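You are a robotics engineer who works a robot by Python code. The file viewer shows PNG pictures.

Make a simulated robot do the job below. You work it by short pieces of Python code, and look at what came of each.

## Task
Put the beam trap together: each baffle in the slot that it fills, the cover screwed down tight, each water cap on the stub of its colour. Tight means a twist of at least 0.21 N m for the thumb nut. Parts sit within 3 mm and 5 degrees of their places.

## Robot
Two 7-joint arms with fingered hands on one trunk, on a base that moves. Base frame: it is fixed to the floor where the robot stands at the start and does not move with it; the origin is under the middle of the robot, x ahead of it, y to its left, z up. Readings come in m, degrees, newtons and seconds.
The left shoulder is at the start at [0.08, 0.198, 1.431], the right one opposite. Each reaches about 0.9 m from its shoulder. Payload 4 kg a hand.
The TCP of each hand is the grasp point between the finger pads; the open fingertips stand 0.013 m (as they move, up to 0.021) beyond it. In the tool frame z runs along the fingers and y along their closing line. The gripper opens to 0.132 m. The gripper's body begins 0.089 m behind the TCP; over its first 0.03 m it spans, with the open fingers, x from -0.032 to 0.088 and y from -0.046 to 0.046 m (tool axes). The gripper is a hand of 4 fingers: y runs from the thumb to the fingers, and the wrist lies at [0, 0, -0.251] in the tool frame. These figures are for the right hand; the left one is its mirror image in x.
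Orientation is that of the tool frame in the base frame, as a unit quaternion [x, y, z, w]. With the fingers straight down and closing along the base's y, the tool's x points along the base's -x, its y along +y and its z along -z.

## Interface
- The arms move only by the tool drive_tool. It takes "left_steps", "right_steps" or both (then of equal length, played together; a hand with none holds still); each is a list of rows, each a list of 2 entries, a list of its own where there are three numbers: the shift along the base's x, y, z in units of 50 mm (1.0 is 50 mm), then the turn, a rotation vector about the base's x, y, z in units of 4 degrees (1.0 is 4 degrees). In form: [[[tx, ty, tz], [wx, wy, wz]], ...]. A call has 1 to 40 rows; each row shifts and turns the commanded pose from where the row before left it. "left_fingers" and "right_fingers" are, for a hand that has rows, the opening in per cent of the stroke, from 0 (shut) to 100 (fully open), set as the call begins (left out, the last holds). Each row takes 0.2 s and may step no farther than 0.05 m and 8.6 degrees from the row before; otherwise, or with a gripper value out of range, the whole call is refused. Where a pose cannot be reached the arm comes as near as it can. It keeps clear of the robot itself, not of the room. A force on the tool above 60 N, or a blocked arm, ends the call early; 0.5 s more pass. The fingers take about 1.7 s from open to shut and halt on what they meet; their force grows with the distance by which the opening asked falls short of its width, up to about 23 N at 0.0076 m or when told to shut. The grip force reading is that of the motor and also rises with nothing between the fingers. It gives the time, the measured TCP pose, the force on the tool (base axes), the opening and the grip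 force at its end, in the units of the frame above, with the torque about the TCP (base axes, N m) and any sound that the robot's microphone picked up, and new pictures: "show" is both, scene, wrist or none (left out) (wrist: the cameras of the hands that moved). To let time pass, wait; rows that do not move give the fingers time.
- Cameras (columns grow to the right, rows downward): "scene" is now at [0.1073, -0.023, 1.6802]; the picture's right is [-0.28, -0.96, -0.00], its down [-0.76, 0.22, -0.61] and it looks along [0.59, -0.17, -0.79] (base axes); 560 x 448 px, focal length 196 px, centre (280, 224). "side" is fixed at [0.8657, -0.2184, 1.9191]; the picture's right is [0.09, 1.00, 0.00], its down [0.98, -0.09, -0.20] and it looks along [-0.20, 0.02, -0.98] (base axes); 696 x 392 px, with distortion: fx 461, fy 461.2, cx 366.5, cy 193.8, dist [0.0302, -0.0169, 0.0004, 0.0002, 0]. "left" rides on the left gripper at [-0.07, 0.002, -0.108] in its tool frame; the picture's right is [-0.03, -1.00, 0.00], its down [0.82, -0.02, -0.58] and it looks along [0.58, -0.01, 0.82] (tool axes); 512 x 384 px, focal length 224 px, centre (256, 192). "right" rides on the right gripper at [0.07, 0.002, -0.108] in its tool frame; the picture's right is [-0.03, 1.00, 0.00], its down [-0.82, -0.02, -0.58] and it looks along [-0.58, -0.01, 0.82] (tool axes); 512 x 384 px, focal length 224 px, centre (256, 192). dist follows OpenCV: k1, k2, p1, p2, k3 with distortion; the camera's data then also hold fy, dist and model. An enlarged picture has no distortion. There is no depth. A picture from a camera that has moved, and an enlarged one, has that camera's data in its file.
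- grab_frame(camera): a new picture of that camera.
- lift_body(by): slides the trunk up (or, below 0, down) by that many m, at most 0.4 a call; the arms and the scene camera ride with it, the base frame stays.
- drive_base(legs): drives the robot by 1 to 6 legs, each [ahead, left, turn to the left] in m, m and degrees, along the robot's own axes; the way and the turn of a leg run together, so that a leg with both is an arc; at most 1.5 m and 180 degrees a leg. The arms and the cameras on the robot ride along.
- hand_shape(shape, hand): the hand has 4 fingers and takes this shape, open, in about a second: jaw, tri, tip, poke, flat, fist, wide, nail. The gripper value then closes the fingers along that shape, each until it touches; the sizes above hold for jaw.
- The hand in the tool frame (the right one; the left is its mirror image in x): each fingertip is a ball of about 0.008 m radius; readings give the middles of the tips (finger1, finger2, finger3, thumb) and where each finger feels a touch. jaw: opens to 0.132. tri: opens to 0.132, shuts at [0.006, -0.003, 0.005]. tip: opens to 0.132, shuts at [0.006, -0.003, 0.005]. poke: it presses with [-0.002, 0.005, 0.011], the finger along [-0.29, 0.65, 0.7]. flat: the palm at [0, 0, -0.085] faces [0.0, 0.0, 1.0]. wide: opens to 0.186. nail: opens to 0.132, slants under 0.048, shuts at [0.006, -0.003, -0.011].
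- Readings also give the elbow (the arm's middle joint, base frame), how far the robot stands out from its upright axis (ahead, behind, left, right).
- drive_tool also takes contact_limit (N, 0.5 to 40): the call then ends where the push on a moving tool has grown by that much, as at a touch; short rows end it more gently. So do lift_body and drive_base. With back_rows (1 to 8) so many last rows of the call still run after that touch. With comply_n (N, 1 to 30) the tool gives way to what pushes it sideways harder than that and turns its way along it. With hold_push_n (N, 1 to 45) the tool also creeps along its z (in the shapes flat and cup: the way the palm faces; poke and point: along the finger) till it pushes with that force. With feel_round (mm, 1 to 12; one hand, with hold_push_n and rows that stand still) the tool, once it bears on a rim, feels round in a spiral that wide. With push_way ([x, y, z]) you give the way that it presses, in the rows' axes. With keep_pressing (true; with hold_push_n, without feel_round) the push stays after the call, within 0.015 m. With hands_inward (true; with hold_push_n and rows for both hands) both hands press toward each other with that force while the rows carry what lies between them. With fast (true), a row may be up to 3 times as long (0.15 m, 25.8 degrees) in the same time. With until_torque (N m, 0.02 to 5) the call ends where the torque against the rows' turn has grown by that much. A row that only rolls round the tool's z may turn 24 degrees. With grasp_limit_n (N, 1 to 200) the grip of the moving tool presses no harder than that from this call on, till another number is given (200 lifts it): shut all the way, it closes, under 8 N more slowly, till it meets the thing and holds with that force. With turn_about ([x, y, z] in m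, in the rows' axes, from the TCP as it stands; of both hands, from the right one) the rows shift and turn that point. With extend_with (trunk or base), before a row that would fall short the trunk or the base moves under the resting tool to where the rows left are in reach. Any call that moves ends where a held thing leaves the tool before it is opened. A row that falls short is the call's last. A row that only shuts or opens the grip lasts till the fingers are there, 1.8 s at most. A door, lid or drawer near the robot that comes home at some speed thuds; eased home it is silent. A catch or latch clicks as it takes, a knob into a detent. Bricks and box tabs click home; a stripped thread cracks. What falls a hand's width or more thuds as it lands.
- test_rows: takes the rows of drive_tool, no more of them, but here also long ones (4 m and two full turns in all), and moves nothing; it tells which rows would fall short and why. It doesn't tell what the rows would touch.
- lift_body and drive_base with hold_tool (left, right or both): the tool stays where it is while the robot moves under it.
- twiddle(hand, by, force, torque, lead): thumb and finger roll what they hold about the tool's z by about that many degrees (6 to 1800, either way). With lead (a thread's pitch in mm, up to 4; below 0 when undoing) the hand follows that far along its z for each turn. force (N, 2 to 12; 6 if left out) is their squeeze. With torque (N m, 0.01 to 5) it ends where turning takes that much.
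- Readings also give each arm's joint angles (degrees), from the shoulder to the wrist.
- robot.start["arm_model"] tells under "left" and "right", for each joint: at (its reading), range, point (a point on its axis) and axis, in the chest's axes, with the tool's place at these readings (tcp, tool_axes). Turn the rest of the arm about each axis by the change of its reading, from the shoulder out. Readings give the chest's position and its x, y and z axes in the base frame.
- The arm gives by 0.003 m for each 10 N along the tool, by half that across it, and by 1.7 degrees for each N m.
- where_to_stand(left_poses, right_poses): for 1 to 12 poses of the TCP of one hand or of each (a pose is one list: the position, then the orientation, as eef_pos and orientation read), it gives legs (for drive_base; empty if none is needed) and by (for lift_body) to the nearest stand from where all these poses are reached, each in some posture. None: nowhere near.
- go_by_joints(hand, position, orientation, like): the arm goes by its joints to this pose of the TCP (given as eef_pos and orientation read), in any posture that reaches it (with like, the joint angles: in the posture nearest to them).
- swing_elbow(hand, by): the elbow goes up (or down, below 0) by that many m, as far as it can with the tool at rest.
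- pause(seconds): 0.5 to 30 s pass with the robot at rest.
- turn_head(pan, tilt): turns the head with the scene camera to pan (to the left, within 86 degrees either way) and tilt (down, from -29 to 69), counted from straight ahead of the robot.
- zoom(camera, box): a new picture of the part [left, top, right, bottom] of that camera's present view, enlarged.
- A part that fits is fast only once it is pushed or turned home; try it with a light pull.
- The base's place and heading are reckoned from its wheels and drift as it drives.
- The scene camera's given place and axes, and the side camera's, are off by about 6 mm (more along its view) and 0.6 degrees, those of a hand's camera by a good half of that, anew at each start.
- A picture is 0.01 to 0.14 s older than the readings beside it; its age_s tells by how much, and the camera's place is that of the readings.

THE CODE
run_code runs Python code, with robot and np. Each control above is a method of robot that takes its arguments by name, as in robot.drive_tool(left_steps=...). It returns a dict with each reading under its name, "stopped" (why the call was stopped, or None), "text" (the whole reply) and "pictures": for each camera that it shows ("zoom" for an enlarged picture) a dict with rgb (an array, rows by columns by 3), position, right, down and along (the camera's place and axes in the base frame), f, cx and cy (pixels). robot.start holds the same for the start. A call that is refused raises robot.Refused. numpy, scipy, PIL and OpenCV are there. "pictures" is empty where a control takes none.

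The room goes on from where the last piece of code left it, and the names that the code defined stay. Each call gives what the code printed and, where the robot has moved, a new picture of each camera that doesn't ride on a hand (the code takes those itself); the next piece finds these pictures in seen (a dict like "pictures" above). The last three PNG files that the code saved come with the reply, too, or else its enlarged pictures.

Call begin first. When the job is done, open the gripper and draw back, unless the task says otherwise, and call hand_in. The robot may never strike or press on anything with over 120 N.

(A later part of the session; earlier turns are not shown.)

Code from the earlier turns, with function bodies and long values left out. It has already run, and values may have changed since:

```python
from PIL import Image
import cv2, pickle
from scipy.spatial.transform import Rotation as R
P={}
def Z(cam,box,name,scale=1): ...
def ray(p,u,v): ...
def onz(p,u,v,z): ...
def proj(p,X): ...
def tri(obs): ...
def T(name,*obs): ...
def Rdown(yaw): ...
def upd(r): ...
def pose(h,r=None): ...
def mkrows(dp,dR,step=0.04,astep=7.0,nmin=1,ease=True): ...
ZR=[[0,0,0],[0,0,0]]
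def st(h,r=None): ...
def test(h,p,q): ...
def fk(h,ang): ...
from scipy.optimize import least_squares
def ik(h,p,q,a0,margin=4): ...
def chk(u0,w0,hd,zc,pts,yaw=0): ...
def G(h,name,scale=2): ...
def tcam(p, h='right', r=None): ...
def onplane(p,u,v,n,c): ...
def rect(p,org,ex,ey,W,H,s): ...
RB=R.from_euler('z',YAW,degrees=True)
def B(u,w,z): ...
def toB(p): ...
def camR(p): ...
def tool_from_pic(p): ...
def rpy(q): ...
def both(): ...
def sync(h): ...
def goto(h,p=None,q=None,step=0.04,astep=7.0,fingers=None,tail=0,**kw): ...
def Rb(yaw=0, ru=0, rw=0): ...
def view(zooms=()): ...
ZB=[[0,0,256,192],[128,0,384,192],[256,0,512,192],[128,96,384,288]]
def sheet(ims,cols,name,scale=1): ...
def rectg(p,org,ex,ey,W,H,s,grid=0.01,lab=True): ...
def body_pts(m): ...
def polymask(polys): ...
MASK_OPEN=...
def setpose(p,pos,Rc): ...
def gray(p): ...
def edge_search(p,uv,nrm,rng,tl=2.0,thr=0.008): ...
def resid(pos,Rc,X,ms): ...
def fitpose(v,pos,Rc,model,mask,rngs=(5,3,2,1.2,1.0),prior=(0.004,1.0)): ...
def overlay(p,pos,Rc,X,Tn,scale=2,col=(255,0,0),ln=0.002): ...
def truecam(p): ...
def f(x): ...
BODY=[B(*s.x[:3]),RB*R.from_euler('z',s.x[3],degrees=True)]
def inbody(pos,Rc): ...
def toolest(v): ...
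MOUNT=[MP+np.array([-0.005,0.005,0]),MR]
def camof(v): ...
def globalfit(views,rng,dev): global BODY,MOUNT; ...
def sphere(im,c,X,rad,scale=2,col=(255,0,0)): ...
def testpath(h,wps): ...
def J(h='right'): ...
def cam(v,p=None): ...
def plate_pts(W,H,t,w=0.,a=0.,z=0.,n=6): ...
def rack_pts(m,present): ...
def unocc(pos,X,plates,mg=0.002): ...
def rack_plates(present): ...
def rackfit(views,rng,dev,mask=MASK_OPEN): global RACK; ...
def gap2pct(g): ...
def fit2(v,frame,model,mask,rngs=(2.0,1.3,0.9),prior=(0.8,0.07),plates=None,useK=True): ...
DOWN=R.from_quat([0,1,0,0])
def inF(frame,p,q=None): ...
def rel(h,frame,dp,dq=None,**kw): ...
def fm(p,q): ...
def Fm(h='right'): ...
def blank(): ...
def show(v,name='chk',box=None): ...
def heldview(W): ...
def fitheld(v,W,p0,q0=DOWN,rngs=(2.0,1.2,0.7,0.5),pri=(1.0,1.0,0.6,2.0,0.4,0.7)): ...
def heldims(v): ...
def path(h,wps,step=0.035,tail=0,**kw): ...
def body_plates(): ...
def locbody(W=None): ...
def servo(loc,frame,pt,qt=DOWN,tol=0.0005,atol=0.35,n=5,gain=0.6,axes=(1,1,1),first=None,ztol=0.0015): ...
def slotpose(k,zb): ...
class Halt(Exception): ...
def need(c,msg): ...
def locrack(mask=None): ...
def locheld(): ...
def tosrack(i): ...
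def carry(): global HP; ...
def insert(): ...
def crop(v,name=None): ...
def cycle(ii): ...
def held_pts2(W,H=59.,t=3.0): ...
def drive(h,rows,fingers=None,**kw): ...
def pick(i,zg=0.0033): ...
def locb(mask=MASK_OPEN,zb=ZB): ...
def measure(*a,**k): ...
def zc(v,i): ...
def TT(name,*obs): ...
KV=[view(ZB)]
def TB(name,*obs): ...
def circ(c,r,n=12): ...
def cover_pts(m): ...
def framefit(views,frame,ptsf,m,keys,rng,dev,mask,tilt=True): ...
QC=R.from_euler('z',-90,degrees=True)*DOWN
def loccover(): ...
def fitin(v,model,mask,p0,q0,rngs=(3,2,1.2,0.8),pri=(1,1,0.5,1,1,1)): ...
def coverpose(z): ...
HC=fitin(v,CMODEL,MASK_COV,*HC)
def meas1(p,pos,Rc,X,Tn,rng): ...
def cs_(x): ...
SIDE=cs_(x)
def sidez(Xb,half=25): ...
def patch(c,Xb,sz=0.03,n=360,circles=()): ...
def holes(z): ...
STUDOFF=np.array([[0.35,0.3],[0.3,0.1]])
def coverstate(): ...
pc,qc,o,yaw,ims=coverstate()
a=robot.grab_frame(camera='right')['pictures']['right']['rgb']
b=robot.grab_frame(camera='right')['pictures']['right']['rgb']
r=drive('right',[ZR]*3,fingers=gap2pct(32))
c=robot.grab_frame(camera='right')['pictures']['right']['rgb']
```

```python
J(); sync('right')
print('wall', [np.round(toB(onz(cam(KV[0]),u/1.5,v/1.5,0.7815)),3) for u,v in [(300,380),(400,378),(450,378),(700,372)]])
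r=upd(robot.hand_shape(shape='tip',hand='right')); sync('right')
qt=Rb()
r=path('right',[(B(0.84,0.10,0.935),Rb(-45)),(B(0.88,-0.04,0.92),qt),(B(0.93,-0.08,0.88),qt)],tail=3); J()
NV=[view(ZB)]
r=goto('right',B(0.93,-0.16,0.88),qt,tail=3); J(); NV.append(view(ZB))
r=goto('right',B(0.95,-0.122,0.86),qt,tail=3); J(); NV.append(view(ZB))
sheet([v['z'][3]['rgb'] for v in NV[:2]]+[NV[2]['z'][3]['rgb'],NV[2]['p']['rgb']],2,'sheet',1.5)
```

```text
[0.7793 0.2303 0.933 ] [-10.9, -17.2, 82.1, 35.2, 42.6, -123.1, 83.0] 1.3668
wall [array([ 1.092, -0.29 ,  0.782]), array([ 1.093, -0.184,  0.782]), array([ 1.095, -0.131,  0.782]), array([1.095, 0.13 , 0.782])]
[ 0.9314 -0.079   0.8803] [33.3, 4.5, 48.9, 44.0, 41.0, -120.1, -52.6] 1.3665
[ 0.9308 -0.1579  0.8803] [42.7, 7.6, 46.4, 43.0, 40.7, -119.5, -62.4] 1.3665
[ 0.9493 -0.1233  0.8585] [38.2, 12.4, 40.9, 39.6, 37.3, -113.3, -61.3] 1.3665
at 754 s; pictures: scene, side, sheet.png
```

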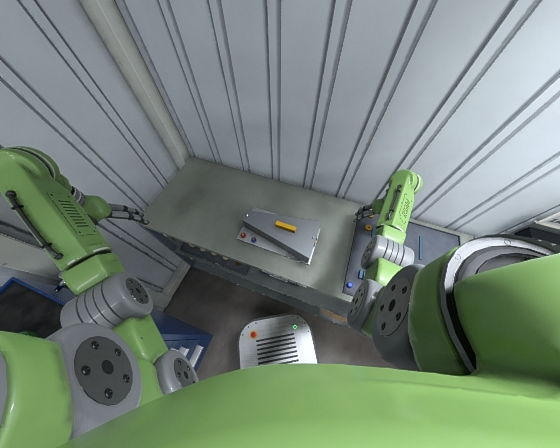

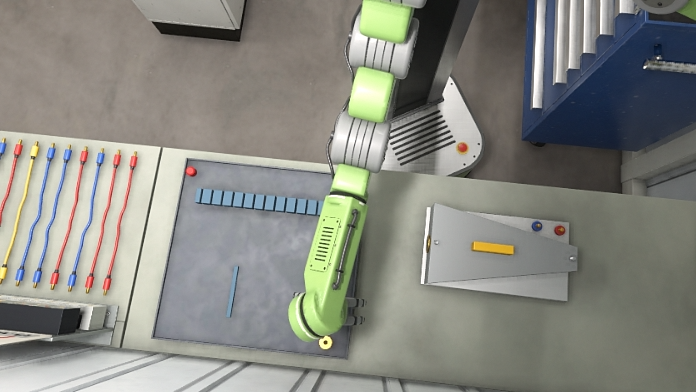

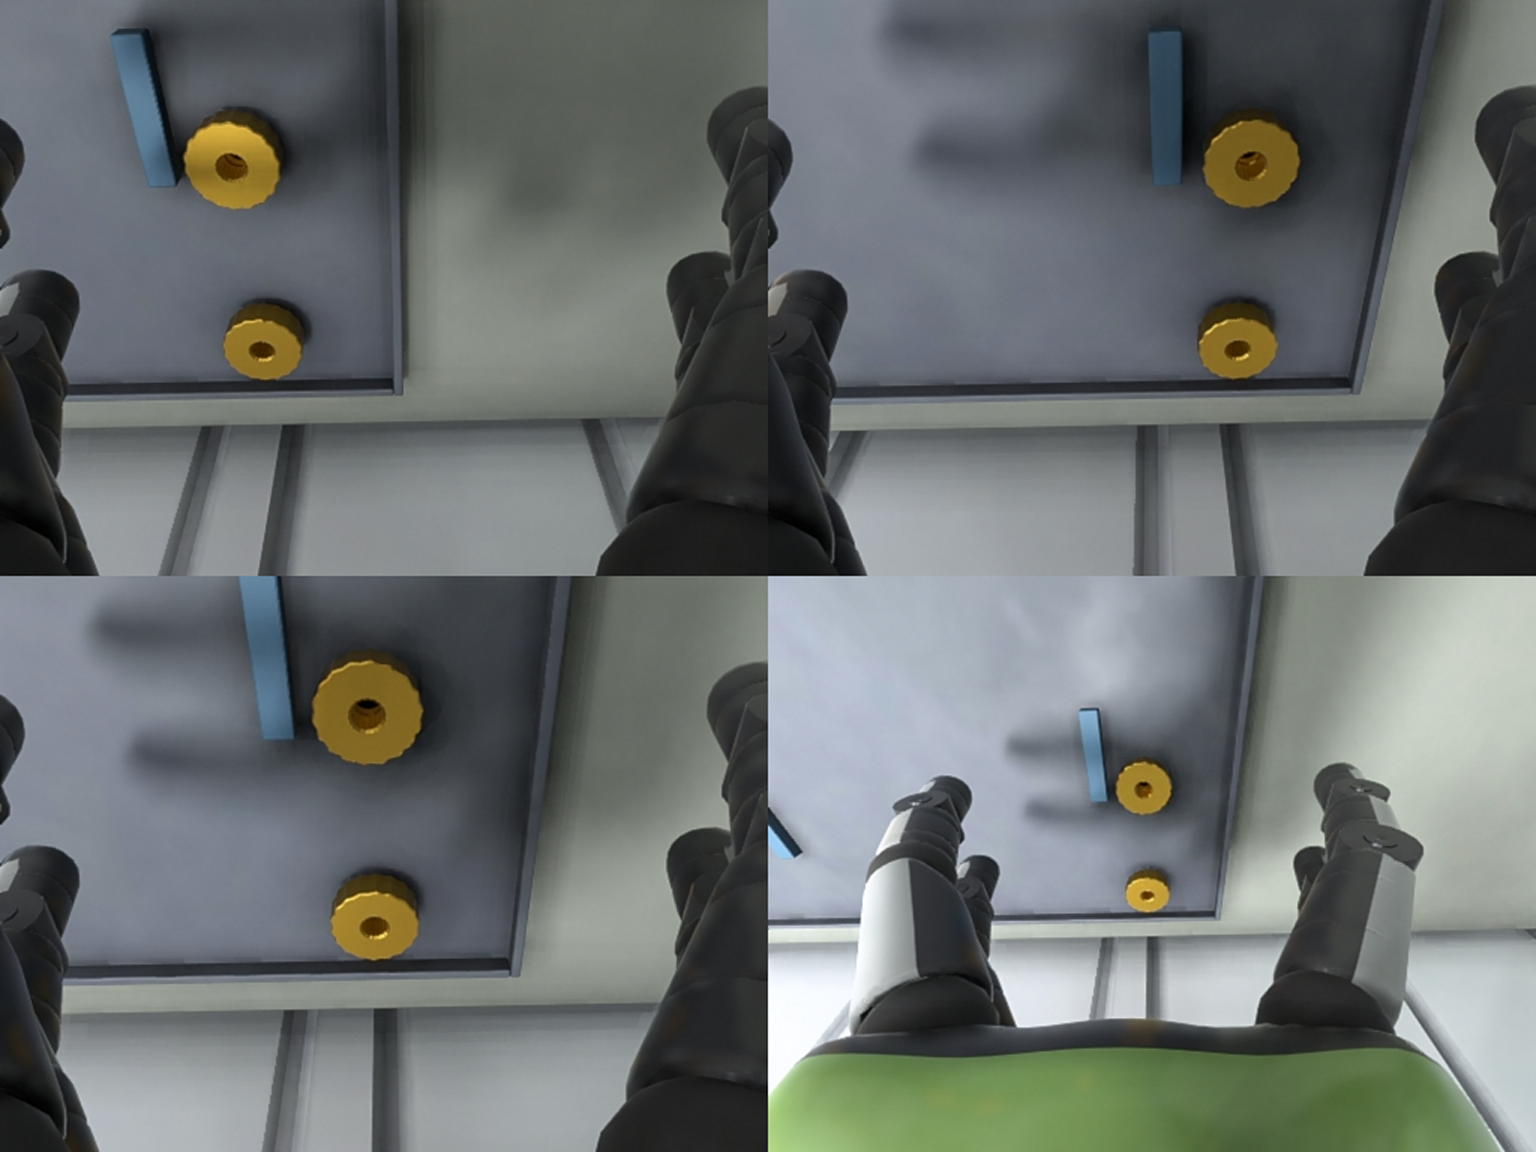

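```python
cs=[cam(v,v['z'][3]) for v in NV]; k=1.5
def o3(a,b,c): return [(cs[0],a[0]/k,a[1]/k),(cs[1],(b[0]-768)/k,b[1]/k),(cs[2],c[0]/k,(c[1]-576)/k)]
n1=TB('nut1',*o3((232,166),(1251,165),(367,714))); n2=TB('nut2',*o3((262,350),(1237,349),(374,927)))
TB('bar far right',*o3((175,186),(1181,184),(293,738))); TB('bar far left',*o3((148,187),(1153,184),(262,739)))
TB('tray corner',*o3((403,394),(1361,392),(520,976)))
print('bar near',toB(onz(cs[1],(1181-768)/k,32/k,0.792)))
def nut_pts(m):
    a,b=circ([0,0,0],m['r'],36); c,d=circ([0,0,0],m['ri'],12); return np.r_[a,c]/1000,np.r_[b,d],np.array(['e']*48)
NM=dict(r=15.,ri=4.5); NUT=[]
for n in (n1,n2):
    fr=[B(*n),RB]; dev=np.zeros((3,6))
    for rng in (1.5,1.0): fr,dev=framefit(NV,fr,nut_pts,NM,['r','ri'],rng,dev,MASK_OPEN,tilt=False)
    fr[1]=RB; NUT.append(fr)
# wall rib: vertical edge seen from two places
for (a,b) in [((292,425),(1231-768,424)),((214,426),(1146-768,426))]:
    d0=ray(cs[0],a[0]/k,a[1]/k)[:2]; d1=ray(cs[1],b[0]/k,b[1]/k)[:2]
    t=np.linalg.solve(np.c_[d0,-d1],(cs[1]['position']-cs[0]['position'])[:2]); print('rib',toB(cs[0]['position']+t[0]*ray(cs[0],a[0]/k,a[1]/k)))
Z('right',[225,110,285,170],'z1',1.5); Z('side',[280,270,396,360],'z2',1.5);
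r=upd(robot.turn_head(pan=-40,tilt=45)); Z('scene',[210,130,380,300],'z3',1.5);
```

```text
nut1 [ 952.6 -123.8  799.4] [ 0.2  0.5  0.2 -0.7 -0.4  0.2]
nut2 [1029.9 -124.9  799.1] [ 0.1  0.3  0.1 -0.3 -0.3 -0.1]
bar far right [ 962.2 -145.9  792.6] [ 0.   0.1  0.  -0.3 -0.1  0.2]
bar far left [ 962.6 -155.2  791.9] [ 0.1 -0.2  0.1  0.1 -0.3  0.1]
tray corner [1062.1  -71.   791.9] [-0.   0.  -0.   0.2  0.1 -0.3]
bar near [ 0.9135 -0.1456  0.792 ]
1.5 11 164 [ 952.6 -123.8  800. ] [ 0.    0.   10.72] {'r': 15.183228671635128, 'ri': 4.542882523099384}
1.0 8 164 [ 952.6 -123.8  799.9] [ 0.    0.   11.72] {'r': 14.94333410538196, 'ri': 4.569767554279026}
1.5 9 164 [1029.8 -124.8  799.4] [ 0.   -0.    2.16] {'r': 15.003923006054277, 'ri': 4.209254480616574}
1.0 6 164 [1029.7 -124.8  799.5] [ 0.   -0.   -8.79] {'r': 15.25432961904105, 'ri': 4.212964665099448}
rib [ 1.0946 -0.1229  0.778 ]
rib [ 1.1036 -0.1629  0.7693]
at 755 s; pictures: scene, side, z1.png, z2.png, z3.png
```

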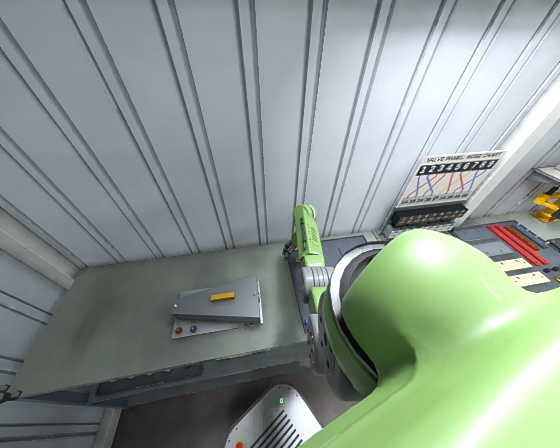

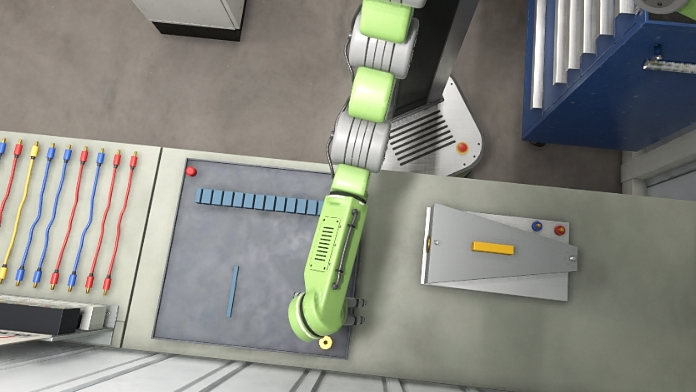

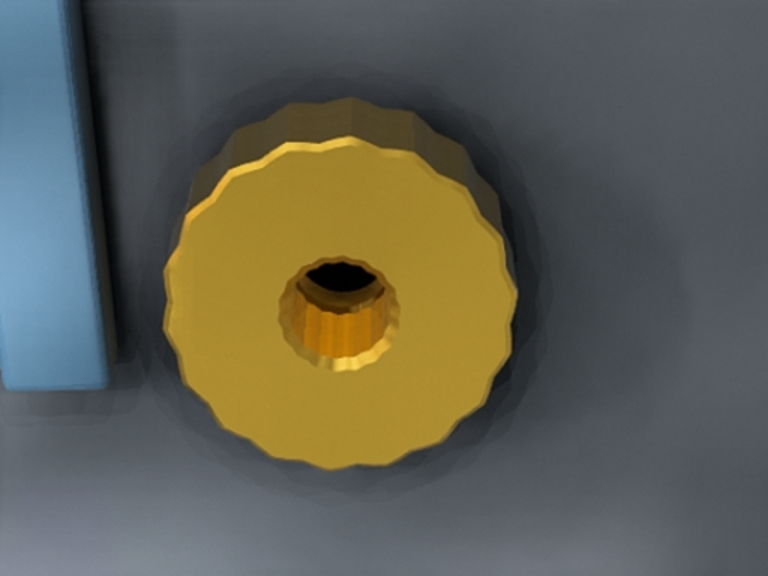

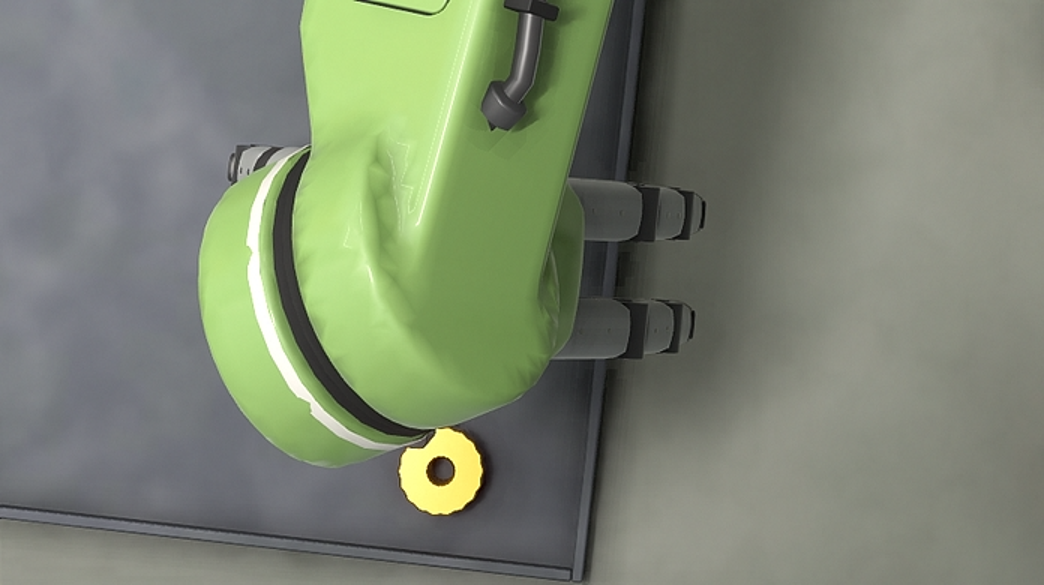

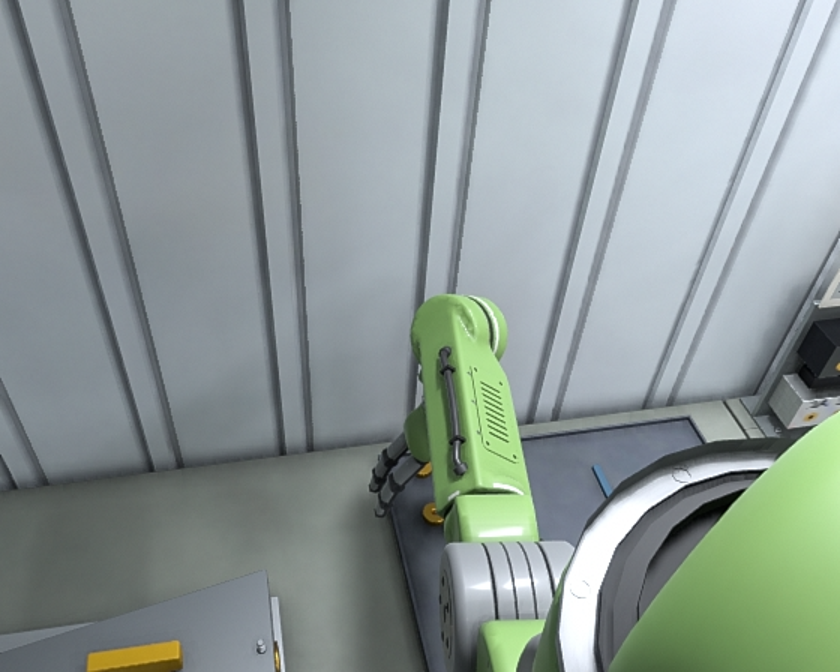

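```python
def sidew(p): return setpose(p,BODY[0]+BODY[1].apply(SIDE[0]),BODY[1]*SIDE[1])
c=sidew(P['z2']); print(toB(pose('right')[0]))
for z in (1.06,1.10,1.14): print(z,[np.round(toB(onz(c,u/1.5,v/1.5,z)),3) for u,v in [(335,466),(290,455),(400,445),(198,260)]])
for z in (0.95,0.98): print('fin',np.round(toB(onz(c,420/1.5,448/1.5,z)),3))
c=sidew(P['h'])
for z in (1.17,1.20): print('fin h',onz(c,637/2,708/2,z)-[0.7446,-0.1866,0])
for tl in (0,10,14):
    print(tl,testpath('right',[(B(1.03,-0.125,0.85),Rb(0,0,-tl)),(B(1.03,-0.125,0.80),Rb(0,0,-tl))]), toB(Rb(0,0,-tl).apply([0,0,1])))
```

```text
[ 0.9492 -0.1235  0.8587]
1.06 [array([ 1.001, -0.135,  1.06 ]), array([ 0.999, -0.147,  1.06 ]), array([ 0.994, -0.118,  1.06 ]), array([ 0.951, -0.179,  1.06 ])]
1.1 [array([ 0.996, -0.13 ,  1.1  ]), array([ 0.995, -0.142,  1.1  ]), array([ 0.989, -0.114,  1.1  ]), array([ 0.948, -0.173,  1.1  ])]
1.14 [array([ 0.991, -0.126,  1.14 ]), array([ 0.99 , -0.137,  1.14 ]), array([ 0.985, -0.111,  1.14 ]), array([ 0.946, -0.166,  1.14 ])]
fin [ 1.006 -0.121  0.95 ]
fin [ 1.003 -0.119  0.98 ]
fin h [0.053  0.0009 1.17  ]
fin h [ 0.056  -0.0003  1.2   ]
0 right hand would fall short: row 3, 4 (row 3: the arm is stretched; short by 0.006 m and 0.0 degrees; the last pose is in reach with the trunk moved by -0.05 m; with extend_with the robot looks for a place from which the rows are in reach)
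right  [ 0.  0. -1.]
10 every row is in reach
right  [ 0.1736  0.     -0.9848]
14 every row is in reach
right  [ 0.2419 -0.     -0.9703]
at 755 s; pictures: scene, side
```

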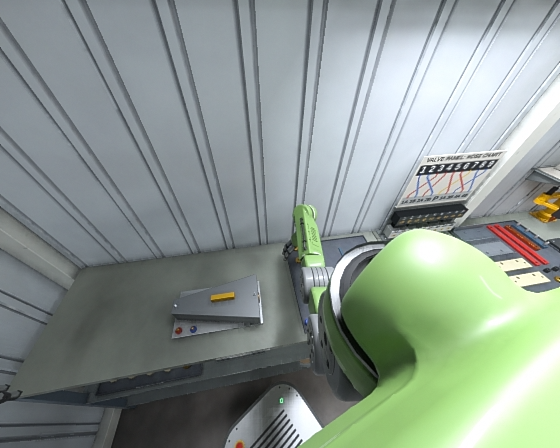

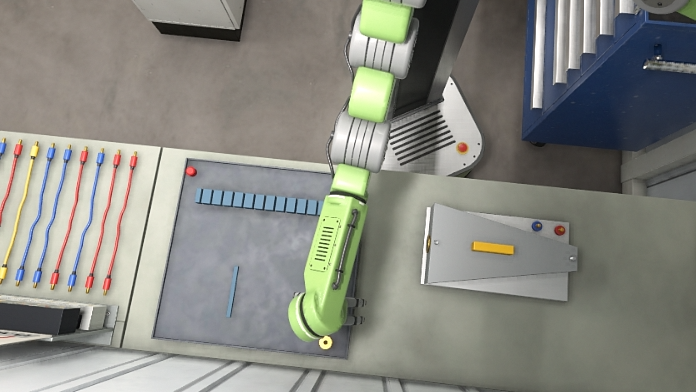

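```python
NMODEL=nut_pts(dict(r=15.,ri=4.6))
MASK_NUT=polymask([[(115,610),(200,345),(340,275),(420,255),(445,290),(455,400),(400,450),(365,610)],[(630,610),(610,450),(545,400),(545,290),(575,250),(680,262),(790,325),(840,610)],[(0,590),(1024,590),(1024,768),(0,768)]])
ZN=[[192,100,320,196],[192,140,320,236]]
def findnut(fr,model=None,mask=None):
    # nut centre in the world, its height taken as known
    v=view(ZN); c=camof(v); pos0=fr[1].inv().apply(c[0]-fr[0]); R0=fr[1].inv()*c[1]; X,Tn,K=model or NMODEL; d=np.zeros(2)
    for rng in (5,3,1.5,1.0):
        ms=measure(v,pos0-np.r_[d,0]*1e-3,R0,X,Tn,None,rng,MASK_NUT if mask is None else mask)
        d=least_squares(lambda d:resid(pos0-np.r_[d,0]*1e-3,R0,X,ms),d,loss='cauchy',f_scale=rng*0.25).x
    v['fit']=(pos0-np.r_[d,0]*1e-3,R0); v['model']=(X,Tn); Q=R0*MOUNT[1].inv(); p=v['fit'][0]-Q.apply(MOUNT[0])
    fr[0]=fr[0]+fr[1].apply(np.r_[d,0]*1e-3)
    print('nut',np.round(toB(fr[0])*1000,1),'tool',fm(p,Q),len(ms[0]),round(float(np.median(np.abs(resid(*v['fit'],X,ms)))),2),'F',Fm()); return p,Q,v
def showz(v,name='chk',i=0,key='fit',mk='model'):
    im=overlay(v['z'][i],*v[key],*v[mk],scale=1.5,col=(0,255,0),ln=0.0004); Image.fromarray(im).save(name+'.png')
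for fr in NUT: fr[0][2]=0.7997
fr=NUT[0]
goto('right',*inF(fr,[0,0,0.035]),fingers=gap2pct(26),tail=3); goto('right',*inF(fr,[0,0,0.021]),step=0.005,tail=3)
p,q,v=servo(lambda:findnut(fr),fr,[0,0,0.020],tol=0.001,n=3,ztol=0.003)
r=rel('right',fr,[-0.5*p[0],-0.5*p[1],0.0095-p[2]],step=0.002,tail=4,contact_limit=4); p,q,v=findnut(fr); showz(v,'a')
need(not r['stopped'],'touch')
r=rel('right',fr,[0,0.0175,0],step=0.002,tail=3,contact_limit=5); print(Fm()); r=rel('right',fr,[0,-0.0055,0],step=0.003,tail=3)
fr[0]=fr[0]+B(0,0.012,0); p,q,v=findnut(fr); showz(v,'b')
```

```text
nut [ 953.3 -123.7  799.7] tool [-1.   0.7 21.4] [-0.02 -0.15  0.16] 42 0.16 F [0.11 0.01 0.35]
nut [ 952.5 -124.1  799.7] tool [-0.  -0.1 20.2] [ 0.01 -0.07  0.11] 41 0.19 F [-0.08 -0.13  0.05]
nut [ 952.7 -124.2  799.7] tool [-0.6  0.   9.7] [-0.03 -0.06  0.21] 36 0.16 F [ 0.06  0.04 -0.12]
[ 0.1  -0.31  0.58]
nut [ 951.9 -116.5  799.7] tool [ 0.1  5.1 10.2] [-0.01 -0.08  0.15] 37 0.3 F [-0.02 -0.14 -0.45]
at 766 s; pictures: scene, side, a.png, b.png
```

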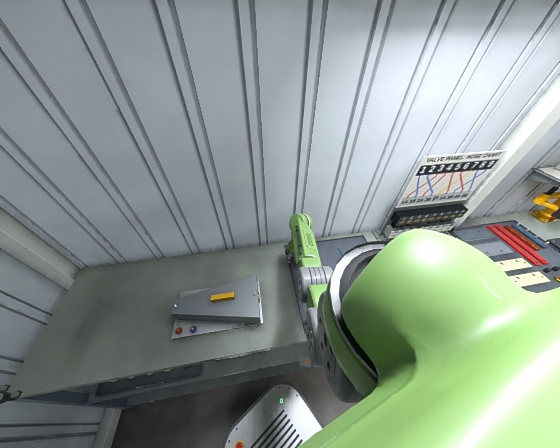

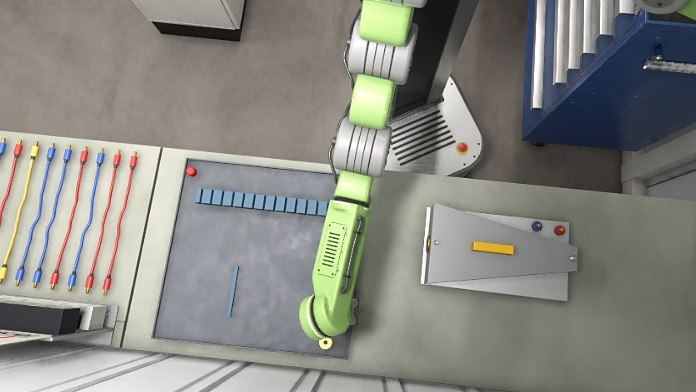

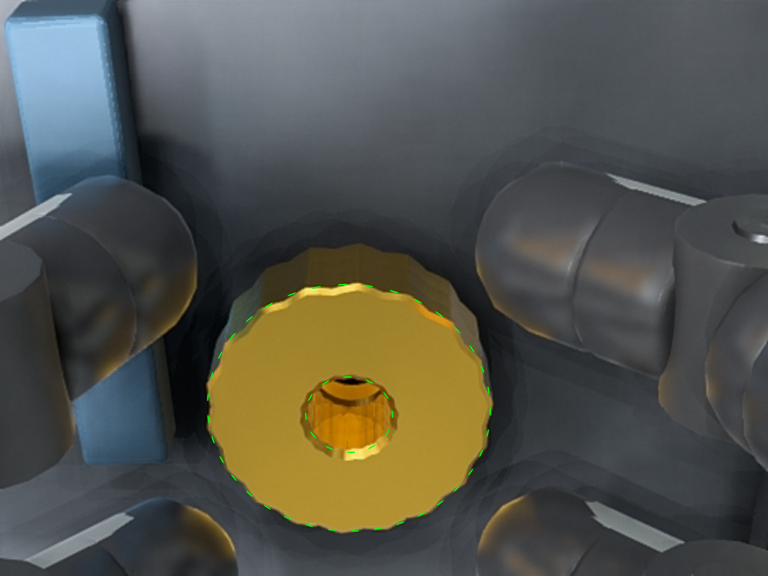

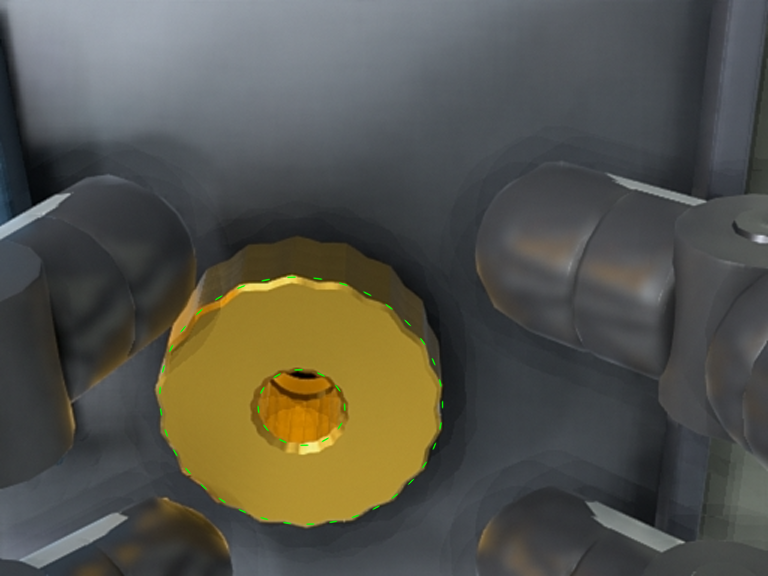

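```python
def picknut(fr):
    global HN
    drive('right',[ZR]*2,fingers=gap2pct(21.5))
    p,q,v=servo(lambda:findnut(fr),fr,[0,0.0003,0.009],tol=0.0008,n=4,ztol=0.002)
    r=rel('right',fr,[-0.4*p[0],-0.4*p[1],0.003-p[2]],step=0.0015,tail=4,contact_limit=4); p,q,v=findnut(fr); need(not r['stopped'],'touch')
    for it in range(4):
        if Fm()[2]>0.8 or p[2]<0.0012: break
        r=rel('right',fr,[0,0,-0.0008],tail=4); p,q,v=findnut(fr)
    print(r.get('right_touch'))
    if Fm()[2]>0.8: rel('right',fr,[0,0,0.0007],tail=3)
    drive('right',[ZR],fingers=0); r=drive('right',[ZR]*4); st('right'); print(r.get('right_touch'),r['right_fingertips']); p,q,v=findnut(fr)
    rel('right',fr,[0,0,0.006],step=0.002); r=rel('right',fr,[0,0,0.03],step=0.008,tail=5); print(Fm(),r['right_finger_gap'],r.get('right_touch'))
    v=view(ZN); HN=fitn(v,p,q); showz(v,'a',0,'hfit','hmodel')
def fitn(v,p,q,model=None,pri=(1.5,1.5,0.4,0.5,0.5,0.01)):
    global QC
    q0=QC; QC=DOWN; o=fitin(v,model or NMODEL,MASK_NUT,p,q,rngs=(2,1.2,0.8),pri=pri); QC=q0; return o
NMODEL=nut_pts(dict(r=15.,ri=5.1))
rel('right',fr,[0,-0.004,0],tail=3)
picknut(fr)
```

```text
nut [ 952.  -116.5  799.7] tool [0.5 1.3 9.8] [ 0.03 -0.05  0.16] 36 0.21 F [ 0.09  0.   -0.09]
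nut [ 951.7 -116.9  799.7] tool [-0.2  0.7 10.8] [-0.04 -0.07  0.12] 36 0.21 F [-0.11  0.27 -0.19]
nut [ 952.5 -116.2  799.7] tool [-0.8 -0.6  1.9] [-0.01 -0.15  0.15] 34 0.23 F [-0.13 -0.08 -0.18]
nut [ 952.3 -116.2  799.7] tool [-1.1 -0.3  1.5] [ 0.04 -0.08  0.09] 33 0.14 F [-0.01 -0.2  -0.16]
nut [ 952.1 -117.   799.7] tool [-0.6 -0.  -0.2] [-0.01 -0.09  0.15] 34 0.16 F [-0.17 -0.03  0.05]
None
right t 776.2 p [ 0.9108 -0.2996  0.7994] rpy [  0.01  -0.11 -11.02] F [-0.3, -0.4, -0.2] M [-0.01, 0.02, -0.03] gap 0.0046 gf 16.0 stop None
[[0.0165, 0.0019, 0.0031], None, [-0.0158, -0.0033, 0.0029], [0.0175, -0.0036, 0.003]] [[0.0179, 0.0047, 0.0027], [-0.0179, 0.0001, 0.0019], [-0.0188, -0.0056, 0.0029], [0.0198, -0.0058, 0.002]]
nut [ 953.3 -116.7  799.7] tool [-1.8 -0.4 -0.3] [-0.01 -0.09  0.15] 18 0.23 F [0.08 0.12 0.02]
[-0.03 -0.04 -0.83] 0.004 [[0.016, 0.0011, 0.0029], None, [-0.0159, -0.0038, 0.0036], None]
in hand [-2.1 -1.1  0.1] [-0.17 -0.77  0.15] 21 0.5
at 780 s; pictures: scene, side, a.png
```

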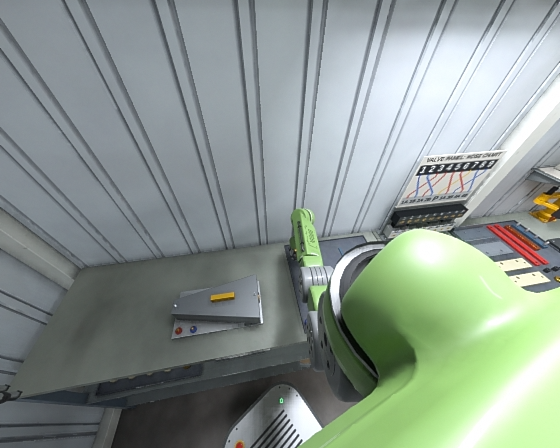

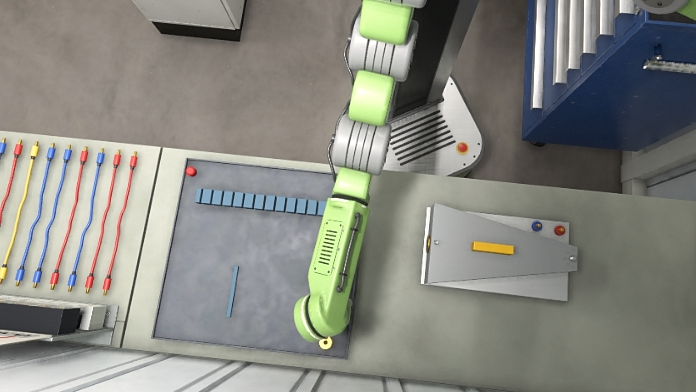

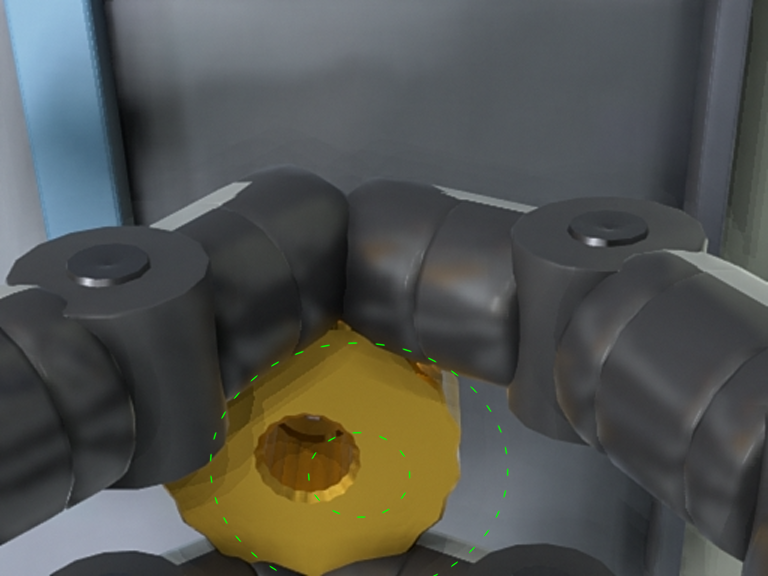

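```python
r=rel('right',fr,[0,0.008,-0.028],step=0.006,tail=3)
r=rel('right',fr,[0,0,-0.008],step=0.001,tail=4,contact_limit=2.5); st('right'); print(Fm())
drive('right',[ZR]*3,fingers=gap2pct(26)); print(Fm())
rel('right',fr,[0,0,0.022],step=0.006,tail=3)
fr[0]=fr[0]+B(0,0.003,0); p,q,v=findnut(fr); p,q,v=findnut(fr); showz(v,'a')
```

```text
right t 785.5 p [ 0.9118 -0.29    0.7998] rpy [  0.01  -0.11 -11.02] F [0.7, -0.3, -0.3] M [0.0, 0.01, -0.02] gap 0.0037 gf 23.4 stop None
[-0.21 -0.1  -0.6 ]
[-0.15  0.1  -0.24]
nut [ 954.8 -116.2  799.7] tool [-4.   8.5 22. ] [-0.   -0.06  0.18] 8 0.53 F [ 0.    0.12 -0.49]
nut [ 955.5 -116.1  799.7] tool [-4.6  8.4 22. ] [-0.   -0.06  0.18] 6 0.39 F [ 0.    0.12 -0.49]
at 789 s; pictures: scene, side, a.png
```

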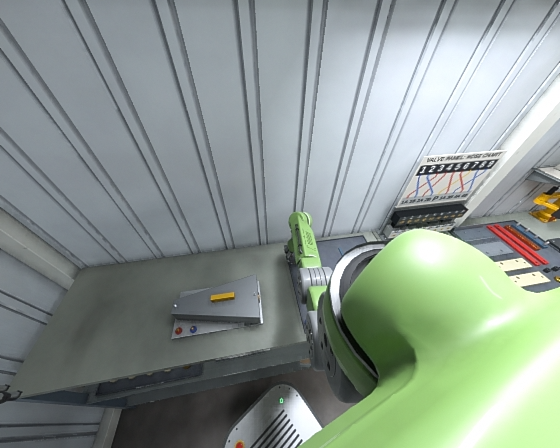

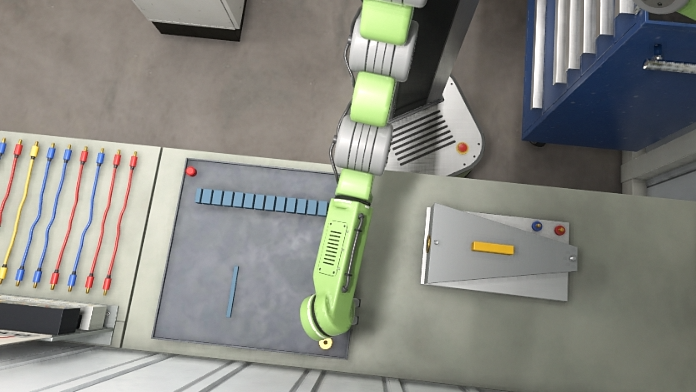

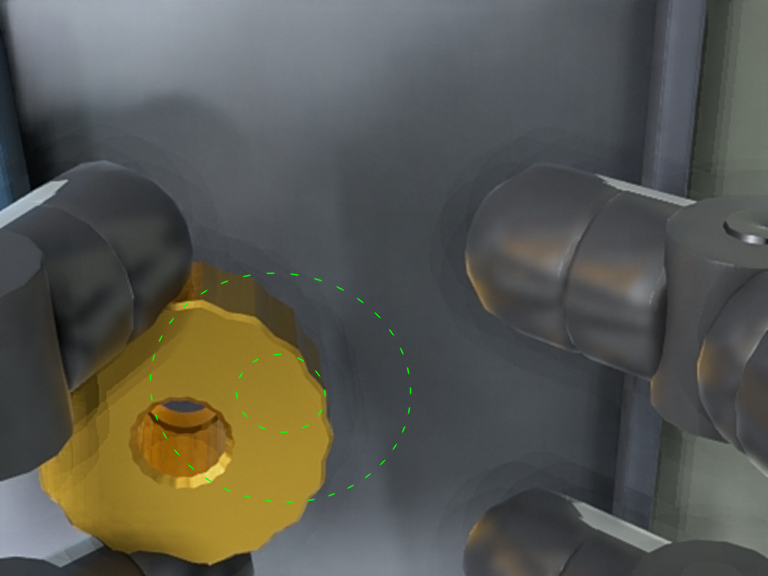

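```python
r=upd(robot.pause(seconds=1)); st('right'); print(Fm(),r.get('right_touch'),r['right_fingertips'])
Z('right',[140,110,300,230],'a',1.5)
r=upd(robot.turn_head(pan=-35,tilt=50)); c=r['pictures']['scene']; uv=proj(c,pose('right')[0]); print(uv)
Z('scene',[uv[0]-46,uv[1]-37,uv[0]+46,uv[1]+37],'b',1.5);
```

```text
right t 790.3 p [ 0.9124 -0.2909  0.8217] rpy [  0.01  -0.11 -11.02] F [0.2, -0.5, 0.4] M [0.01, 0.0, 0.0] gap 0.0253 gf 0.9 stop None
[-0.11 -0.06 -0.51] [None, None, [-0.0134, -0.0194, 0.0052], [0.0151, -0.021, 0.0055]] [[0.0181, 0.0196, 0.005], [-0.0176, 0.0208, 0.0051], [-0.0182, -0.0189, 0.005], [0.0199, -0.0225, 0.0064]]
[309.5572 238.4283]
at 791 s; pictures: scene, side, a.png, b.png
```

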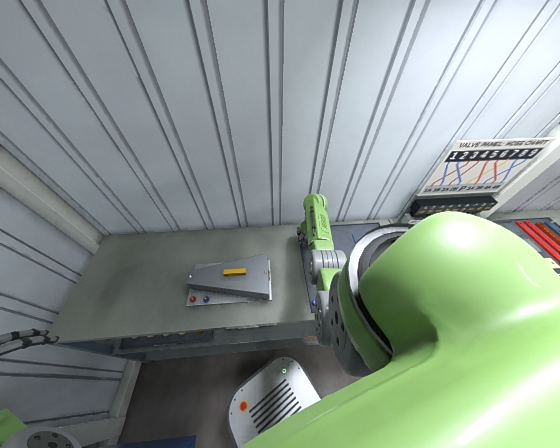

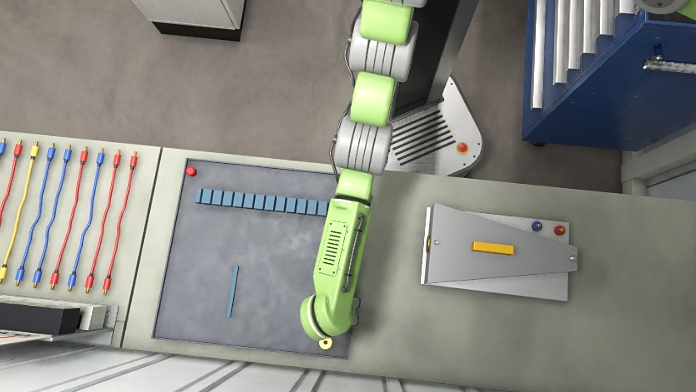

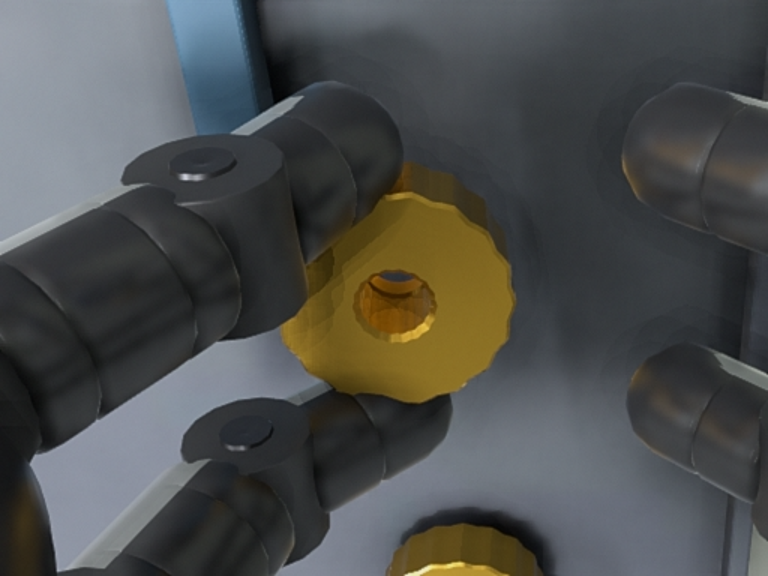

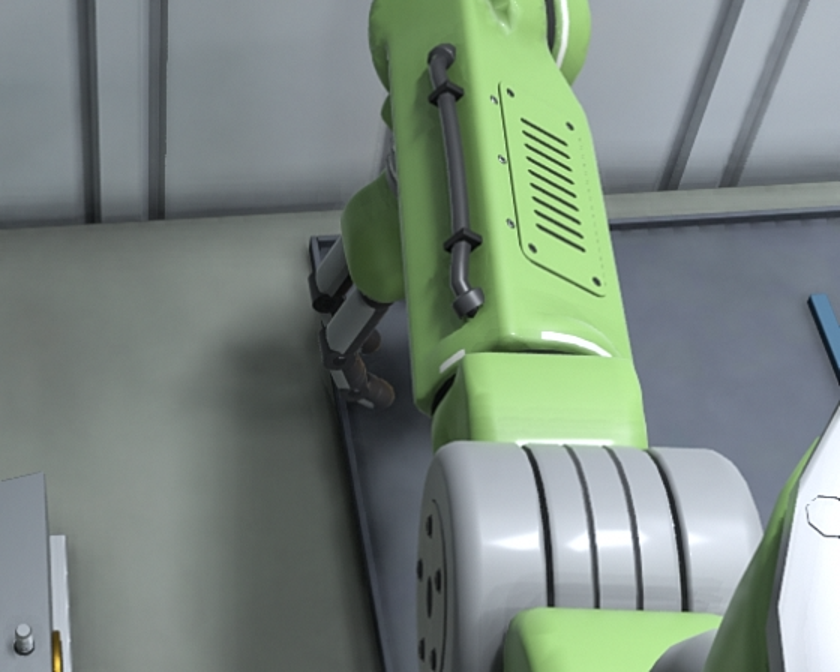

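```python
def brassmask(p):
    c=p['rgb'].astype(float); return ((c[...,0]-c[...,2])>0.45*c[...,0])&(c[...,0]>60)
v=view([[170,140,266,212]]); 
c=setpose(v['z'][0],*MOUNT)
Image.fromarray(cv2.resize(v['z'][0]['rgb'],None,fx=1.5,fy=1.5,interpolation=cv2.INTER_CUBIC)).save('a.png')
ca=setpose(P['a'],*MOUNT)
for z in (-0.002,0,0.002): print(z,[np.round(onz(ca,u/1.5,w/1.5,z)*1000,1) for u,w in [(396,305),(283,322),(515,295),(405,194),(400,402)]])
print(testpath('right',[(B(0.90,-0.135,0.83),Rb(45)),(B(0.875,-0.150,0.83),Rb(90)),(B(0.875,-0.150,0.80),Rb(90))]))
```

```text
-0.002 [array([  3.8, -15.8,  -2. ]), array([  1.8, -30. ,  -2. ]), array([ 4.7, -1.2, -2. ]), array([ 18.4, -13. ,  -2. ]), array([-10.9, -17. ,  -2. ])]
0 [array([  2.6, -16.2,   0. ]), array([  0.6, -30.7,   0. ]), array([ 3.5, -1.3,  0. ]), array([ 17.5, -13.3,   0. ]), array([-12.3, -17.4,   0. ])]
0.002 [array([  1.4, -16.6,   2. ]), array([ -0.7, -31.3,   2. ]), array([ 2.4, -1.5,  2. ]), array([ 16.5, -13.7,   2. ]), array([-13.8, -17.9,   2. ])]
every row is in reach
right
at 791 s; pictures: scene, side, a.png
```

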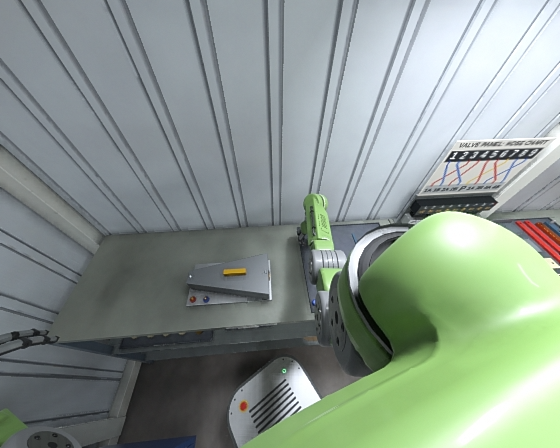

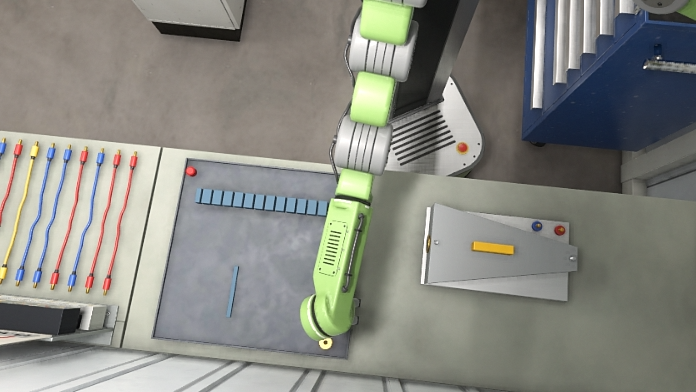

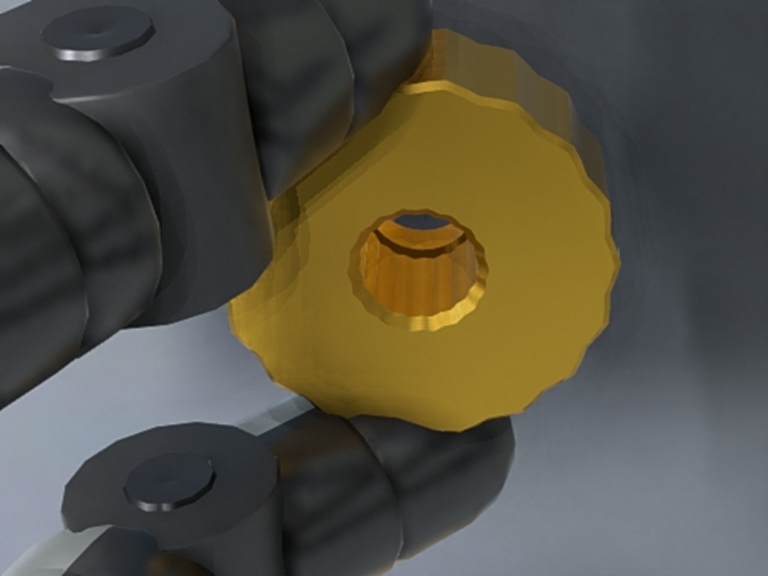

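```python
sync('right')
r=path('right',[(B(0.93,-0.125,0.825),Rb(15)),(B(0.872,-0.1485,0.825),Rb(90))],step=0.012,tail=3); J(); print(Fm(),r.get('right_touch'))
r=goto('right',B(0.872,-0.1485,0.804),Rb(90),step=0.004,tail=4,contact_limit=3); J(); print(Fm())
for it in range(8):
    if Fm()[2]>0.3: break
    r=rel('right',[0,RB],[0,0,-0.001],tail=4); print(np.round(toB(pose('right')[0]),4),Fm(),r.get('right_touch'))
v=view([[110,110,300,250]]); c=cam(v,v['z'][0]); im=cv2.resize(c['rgb'],None,fx=1.5,fy=1.5,interpolation=cv2.INTER_CUBIC)
for X in [(0.9135,-0.1457,0.792),(0.9135,-0.155,0.792)]: cv2.circle(im,tuple((proj(c,B(*X))*1.5).astype(int).tolist()),3,(255,0,0),-1)
Image.fromarray(im).save('a.png')
```

```text
[ 0.8703 -0.1476  0.8262] [43.1, -2.8, 39.6, 58.6, 39.5, -117.4, -153.5] 1.3665
[-0.15  0.43 -0.53] [None, None, [-0.0128, -0.0185, 0.0058], [0.0141, -0.0204, 0.006]]
[ 0.8721 -0.1496  0.8043] [43.2, -0.9, 36.0, 56.8, 36.8, -112.4, -156.3] 1.3665
[-0.06 -0.1  -0.94]
[ 0.8722 -0.1489  0.8031] [ 0.    0.28 -0.62] [None, None, [-0.0129, -0.0183, 0.005], [0.0151, -0.0215, 0.0065]]
[ 0.8719 -0.1478  0.8021] [ 0.13 -0.13 -0.62] [None, None, [-0.0127, -0.0187, 0.0046], [0.0155, -0.0212, 0.0055]]
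[ 0.873  -0.1492  0.8012] [-0.28  0.23 -0.3 ] [None, None, [-0.0133, -0.0194, 0.0044], [0.0156, -0.0213, 0.0061]]
[ 0.8734 -0.1495  0.8004] [0.33 0.17 0.38] [None, None, [-0.0124, -0.0198, 0.004], [0.0146, -0.0211, 0.0042]]
at 803 s; pictures: scene, side, a.png
```

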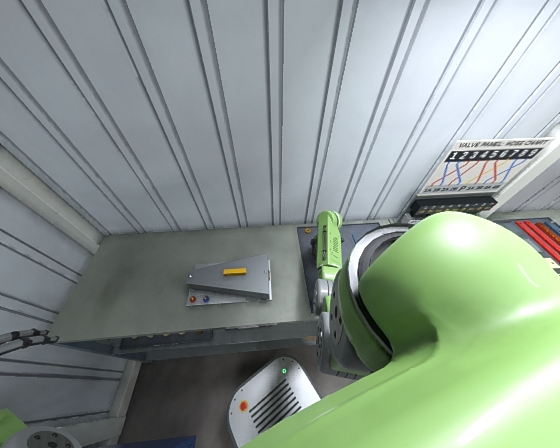

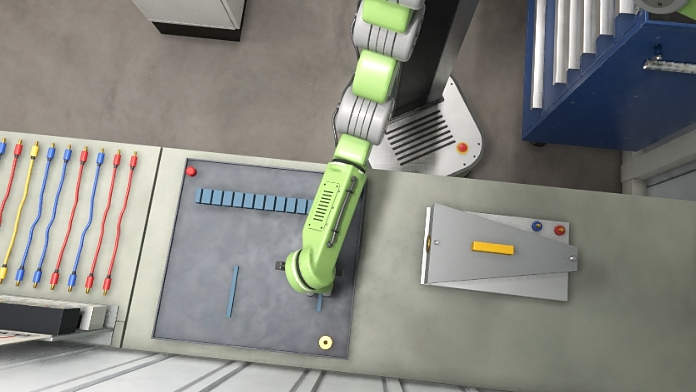

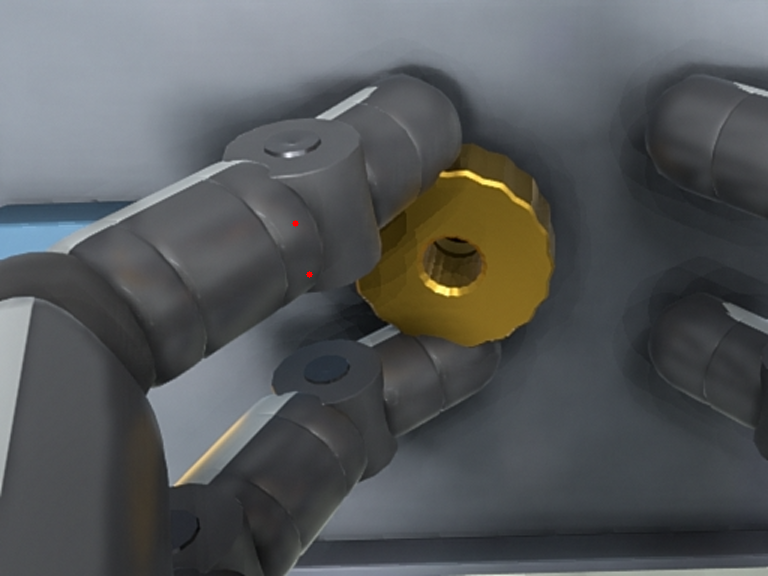

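```python
BF=[0,RB]
r=rel('right',BF,[0.007,0,0],step=0.002,tail=4,contact_limit=5); print(np.round(toB(pose('right')[0]),4),Fm())
for it in range(10):
    r=rel('right',BF,[0.002,0,0],step=0.001,tail=4); F=toB(Fm()); t=r.get('right_touch')
    print(np.round(toB(pose('right')[0]),4),np.round(F,1),t,r['right_fingertips'][2:])
    if np.linalg.norm(F)>16 or t is None: break
Z('right',[110,110,300,250],'a',1.5);
```

```text
[ 0.8782 -0.1494  0.8   ] [-0.55  0.02  0.99]
[ 0.8801 -0.1489  0.7995] [-0.   0.   0.3] [None, None, [-0.0129, -0.0188, 0.0059], [0.0145, -0.0197, 0.005]] [[-0.0183, -0.0186, 0.0052], [0.0194, -0.0207, 0.0052]]
[ 0.8845 -0.1474  0.8003] [-0.6 -0.1  1.1] [None, None, [-0.0131, -0.0188, 0.0057], [0.0144, -0.0199, 0.0043]] [[-0.0183, -0.0186, 0.0052], [0.0194, -0.0207, 0.0052]]
[ 0.8847 -0.1494  0.7992] [-2.  1.  0.] [None, None, [-0.013, -0.0181, 0.0037], [0.015, -0.0188, 0.0052]] [[-0.0175, -0.0178, 0.0051], [0.018, -0.0206, 0.0046]]
[ 0.8888 -0.1484  0.8006] [ 0.3 -0.1 -0.1] [None, None, [-0.0118, -0.0171, 0.0048], [0.0127, -0.0193, 0.0055]] [[-0.0182, -0.0205, 0.0052], [0.0173, -0.0208, 0.005]]
STOPPED: stopped in row 6 (right hand): the held thing left the tool; the commanded pose is now the measured one
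[ 0.8884 -0.1487  0.8005] [0.2 0.1 0.2] None [[-0.0175, -0.0202, 0.0049], [0.0175, -0.0206, 0.0066]]
at 812 s; pictures: scene, side, a.png
```

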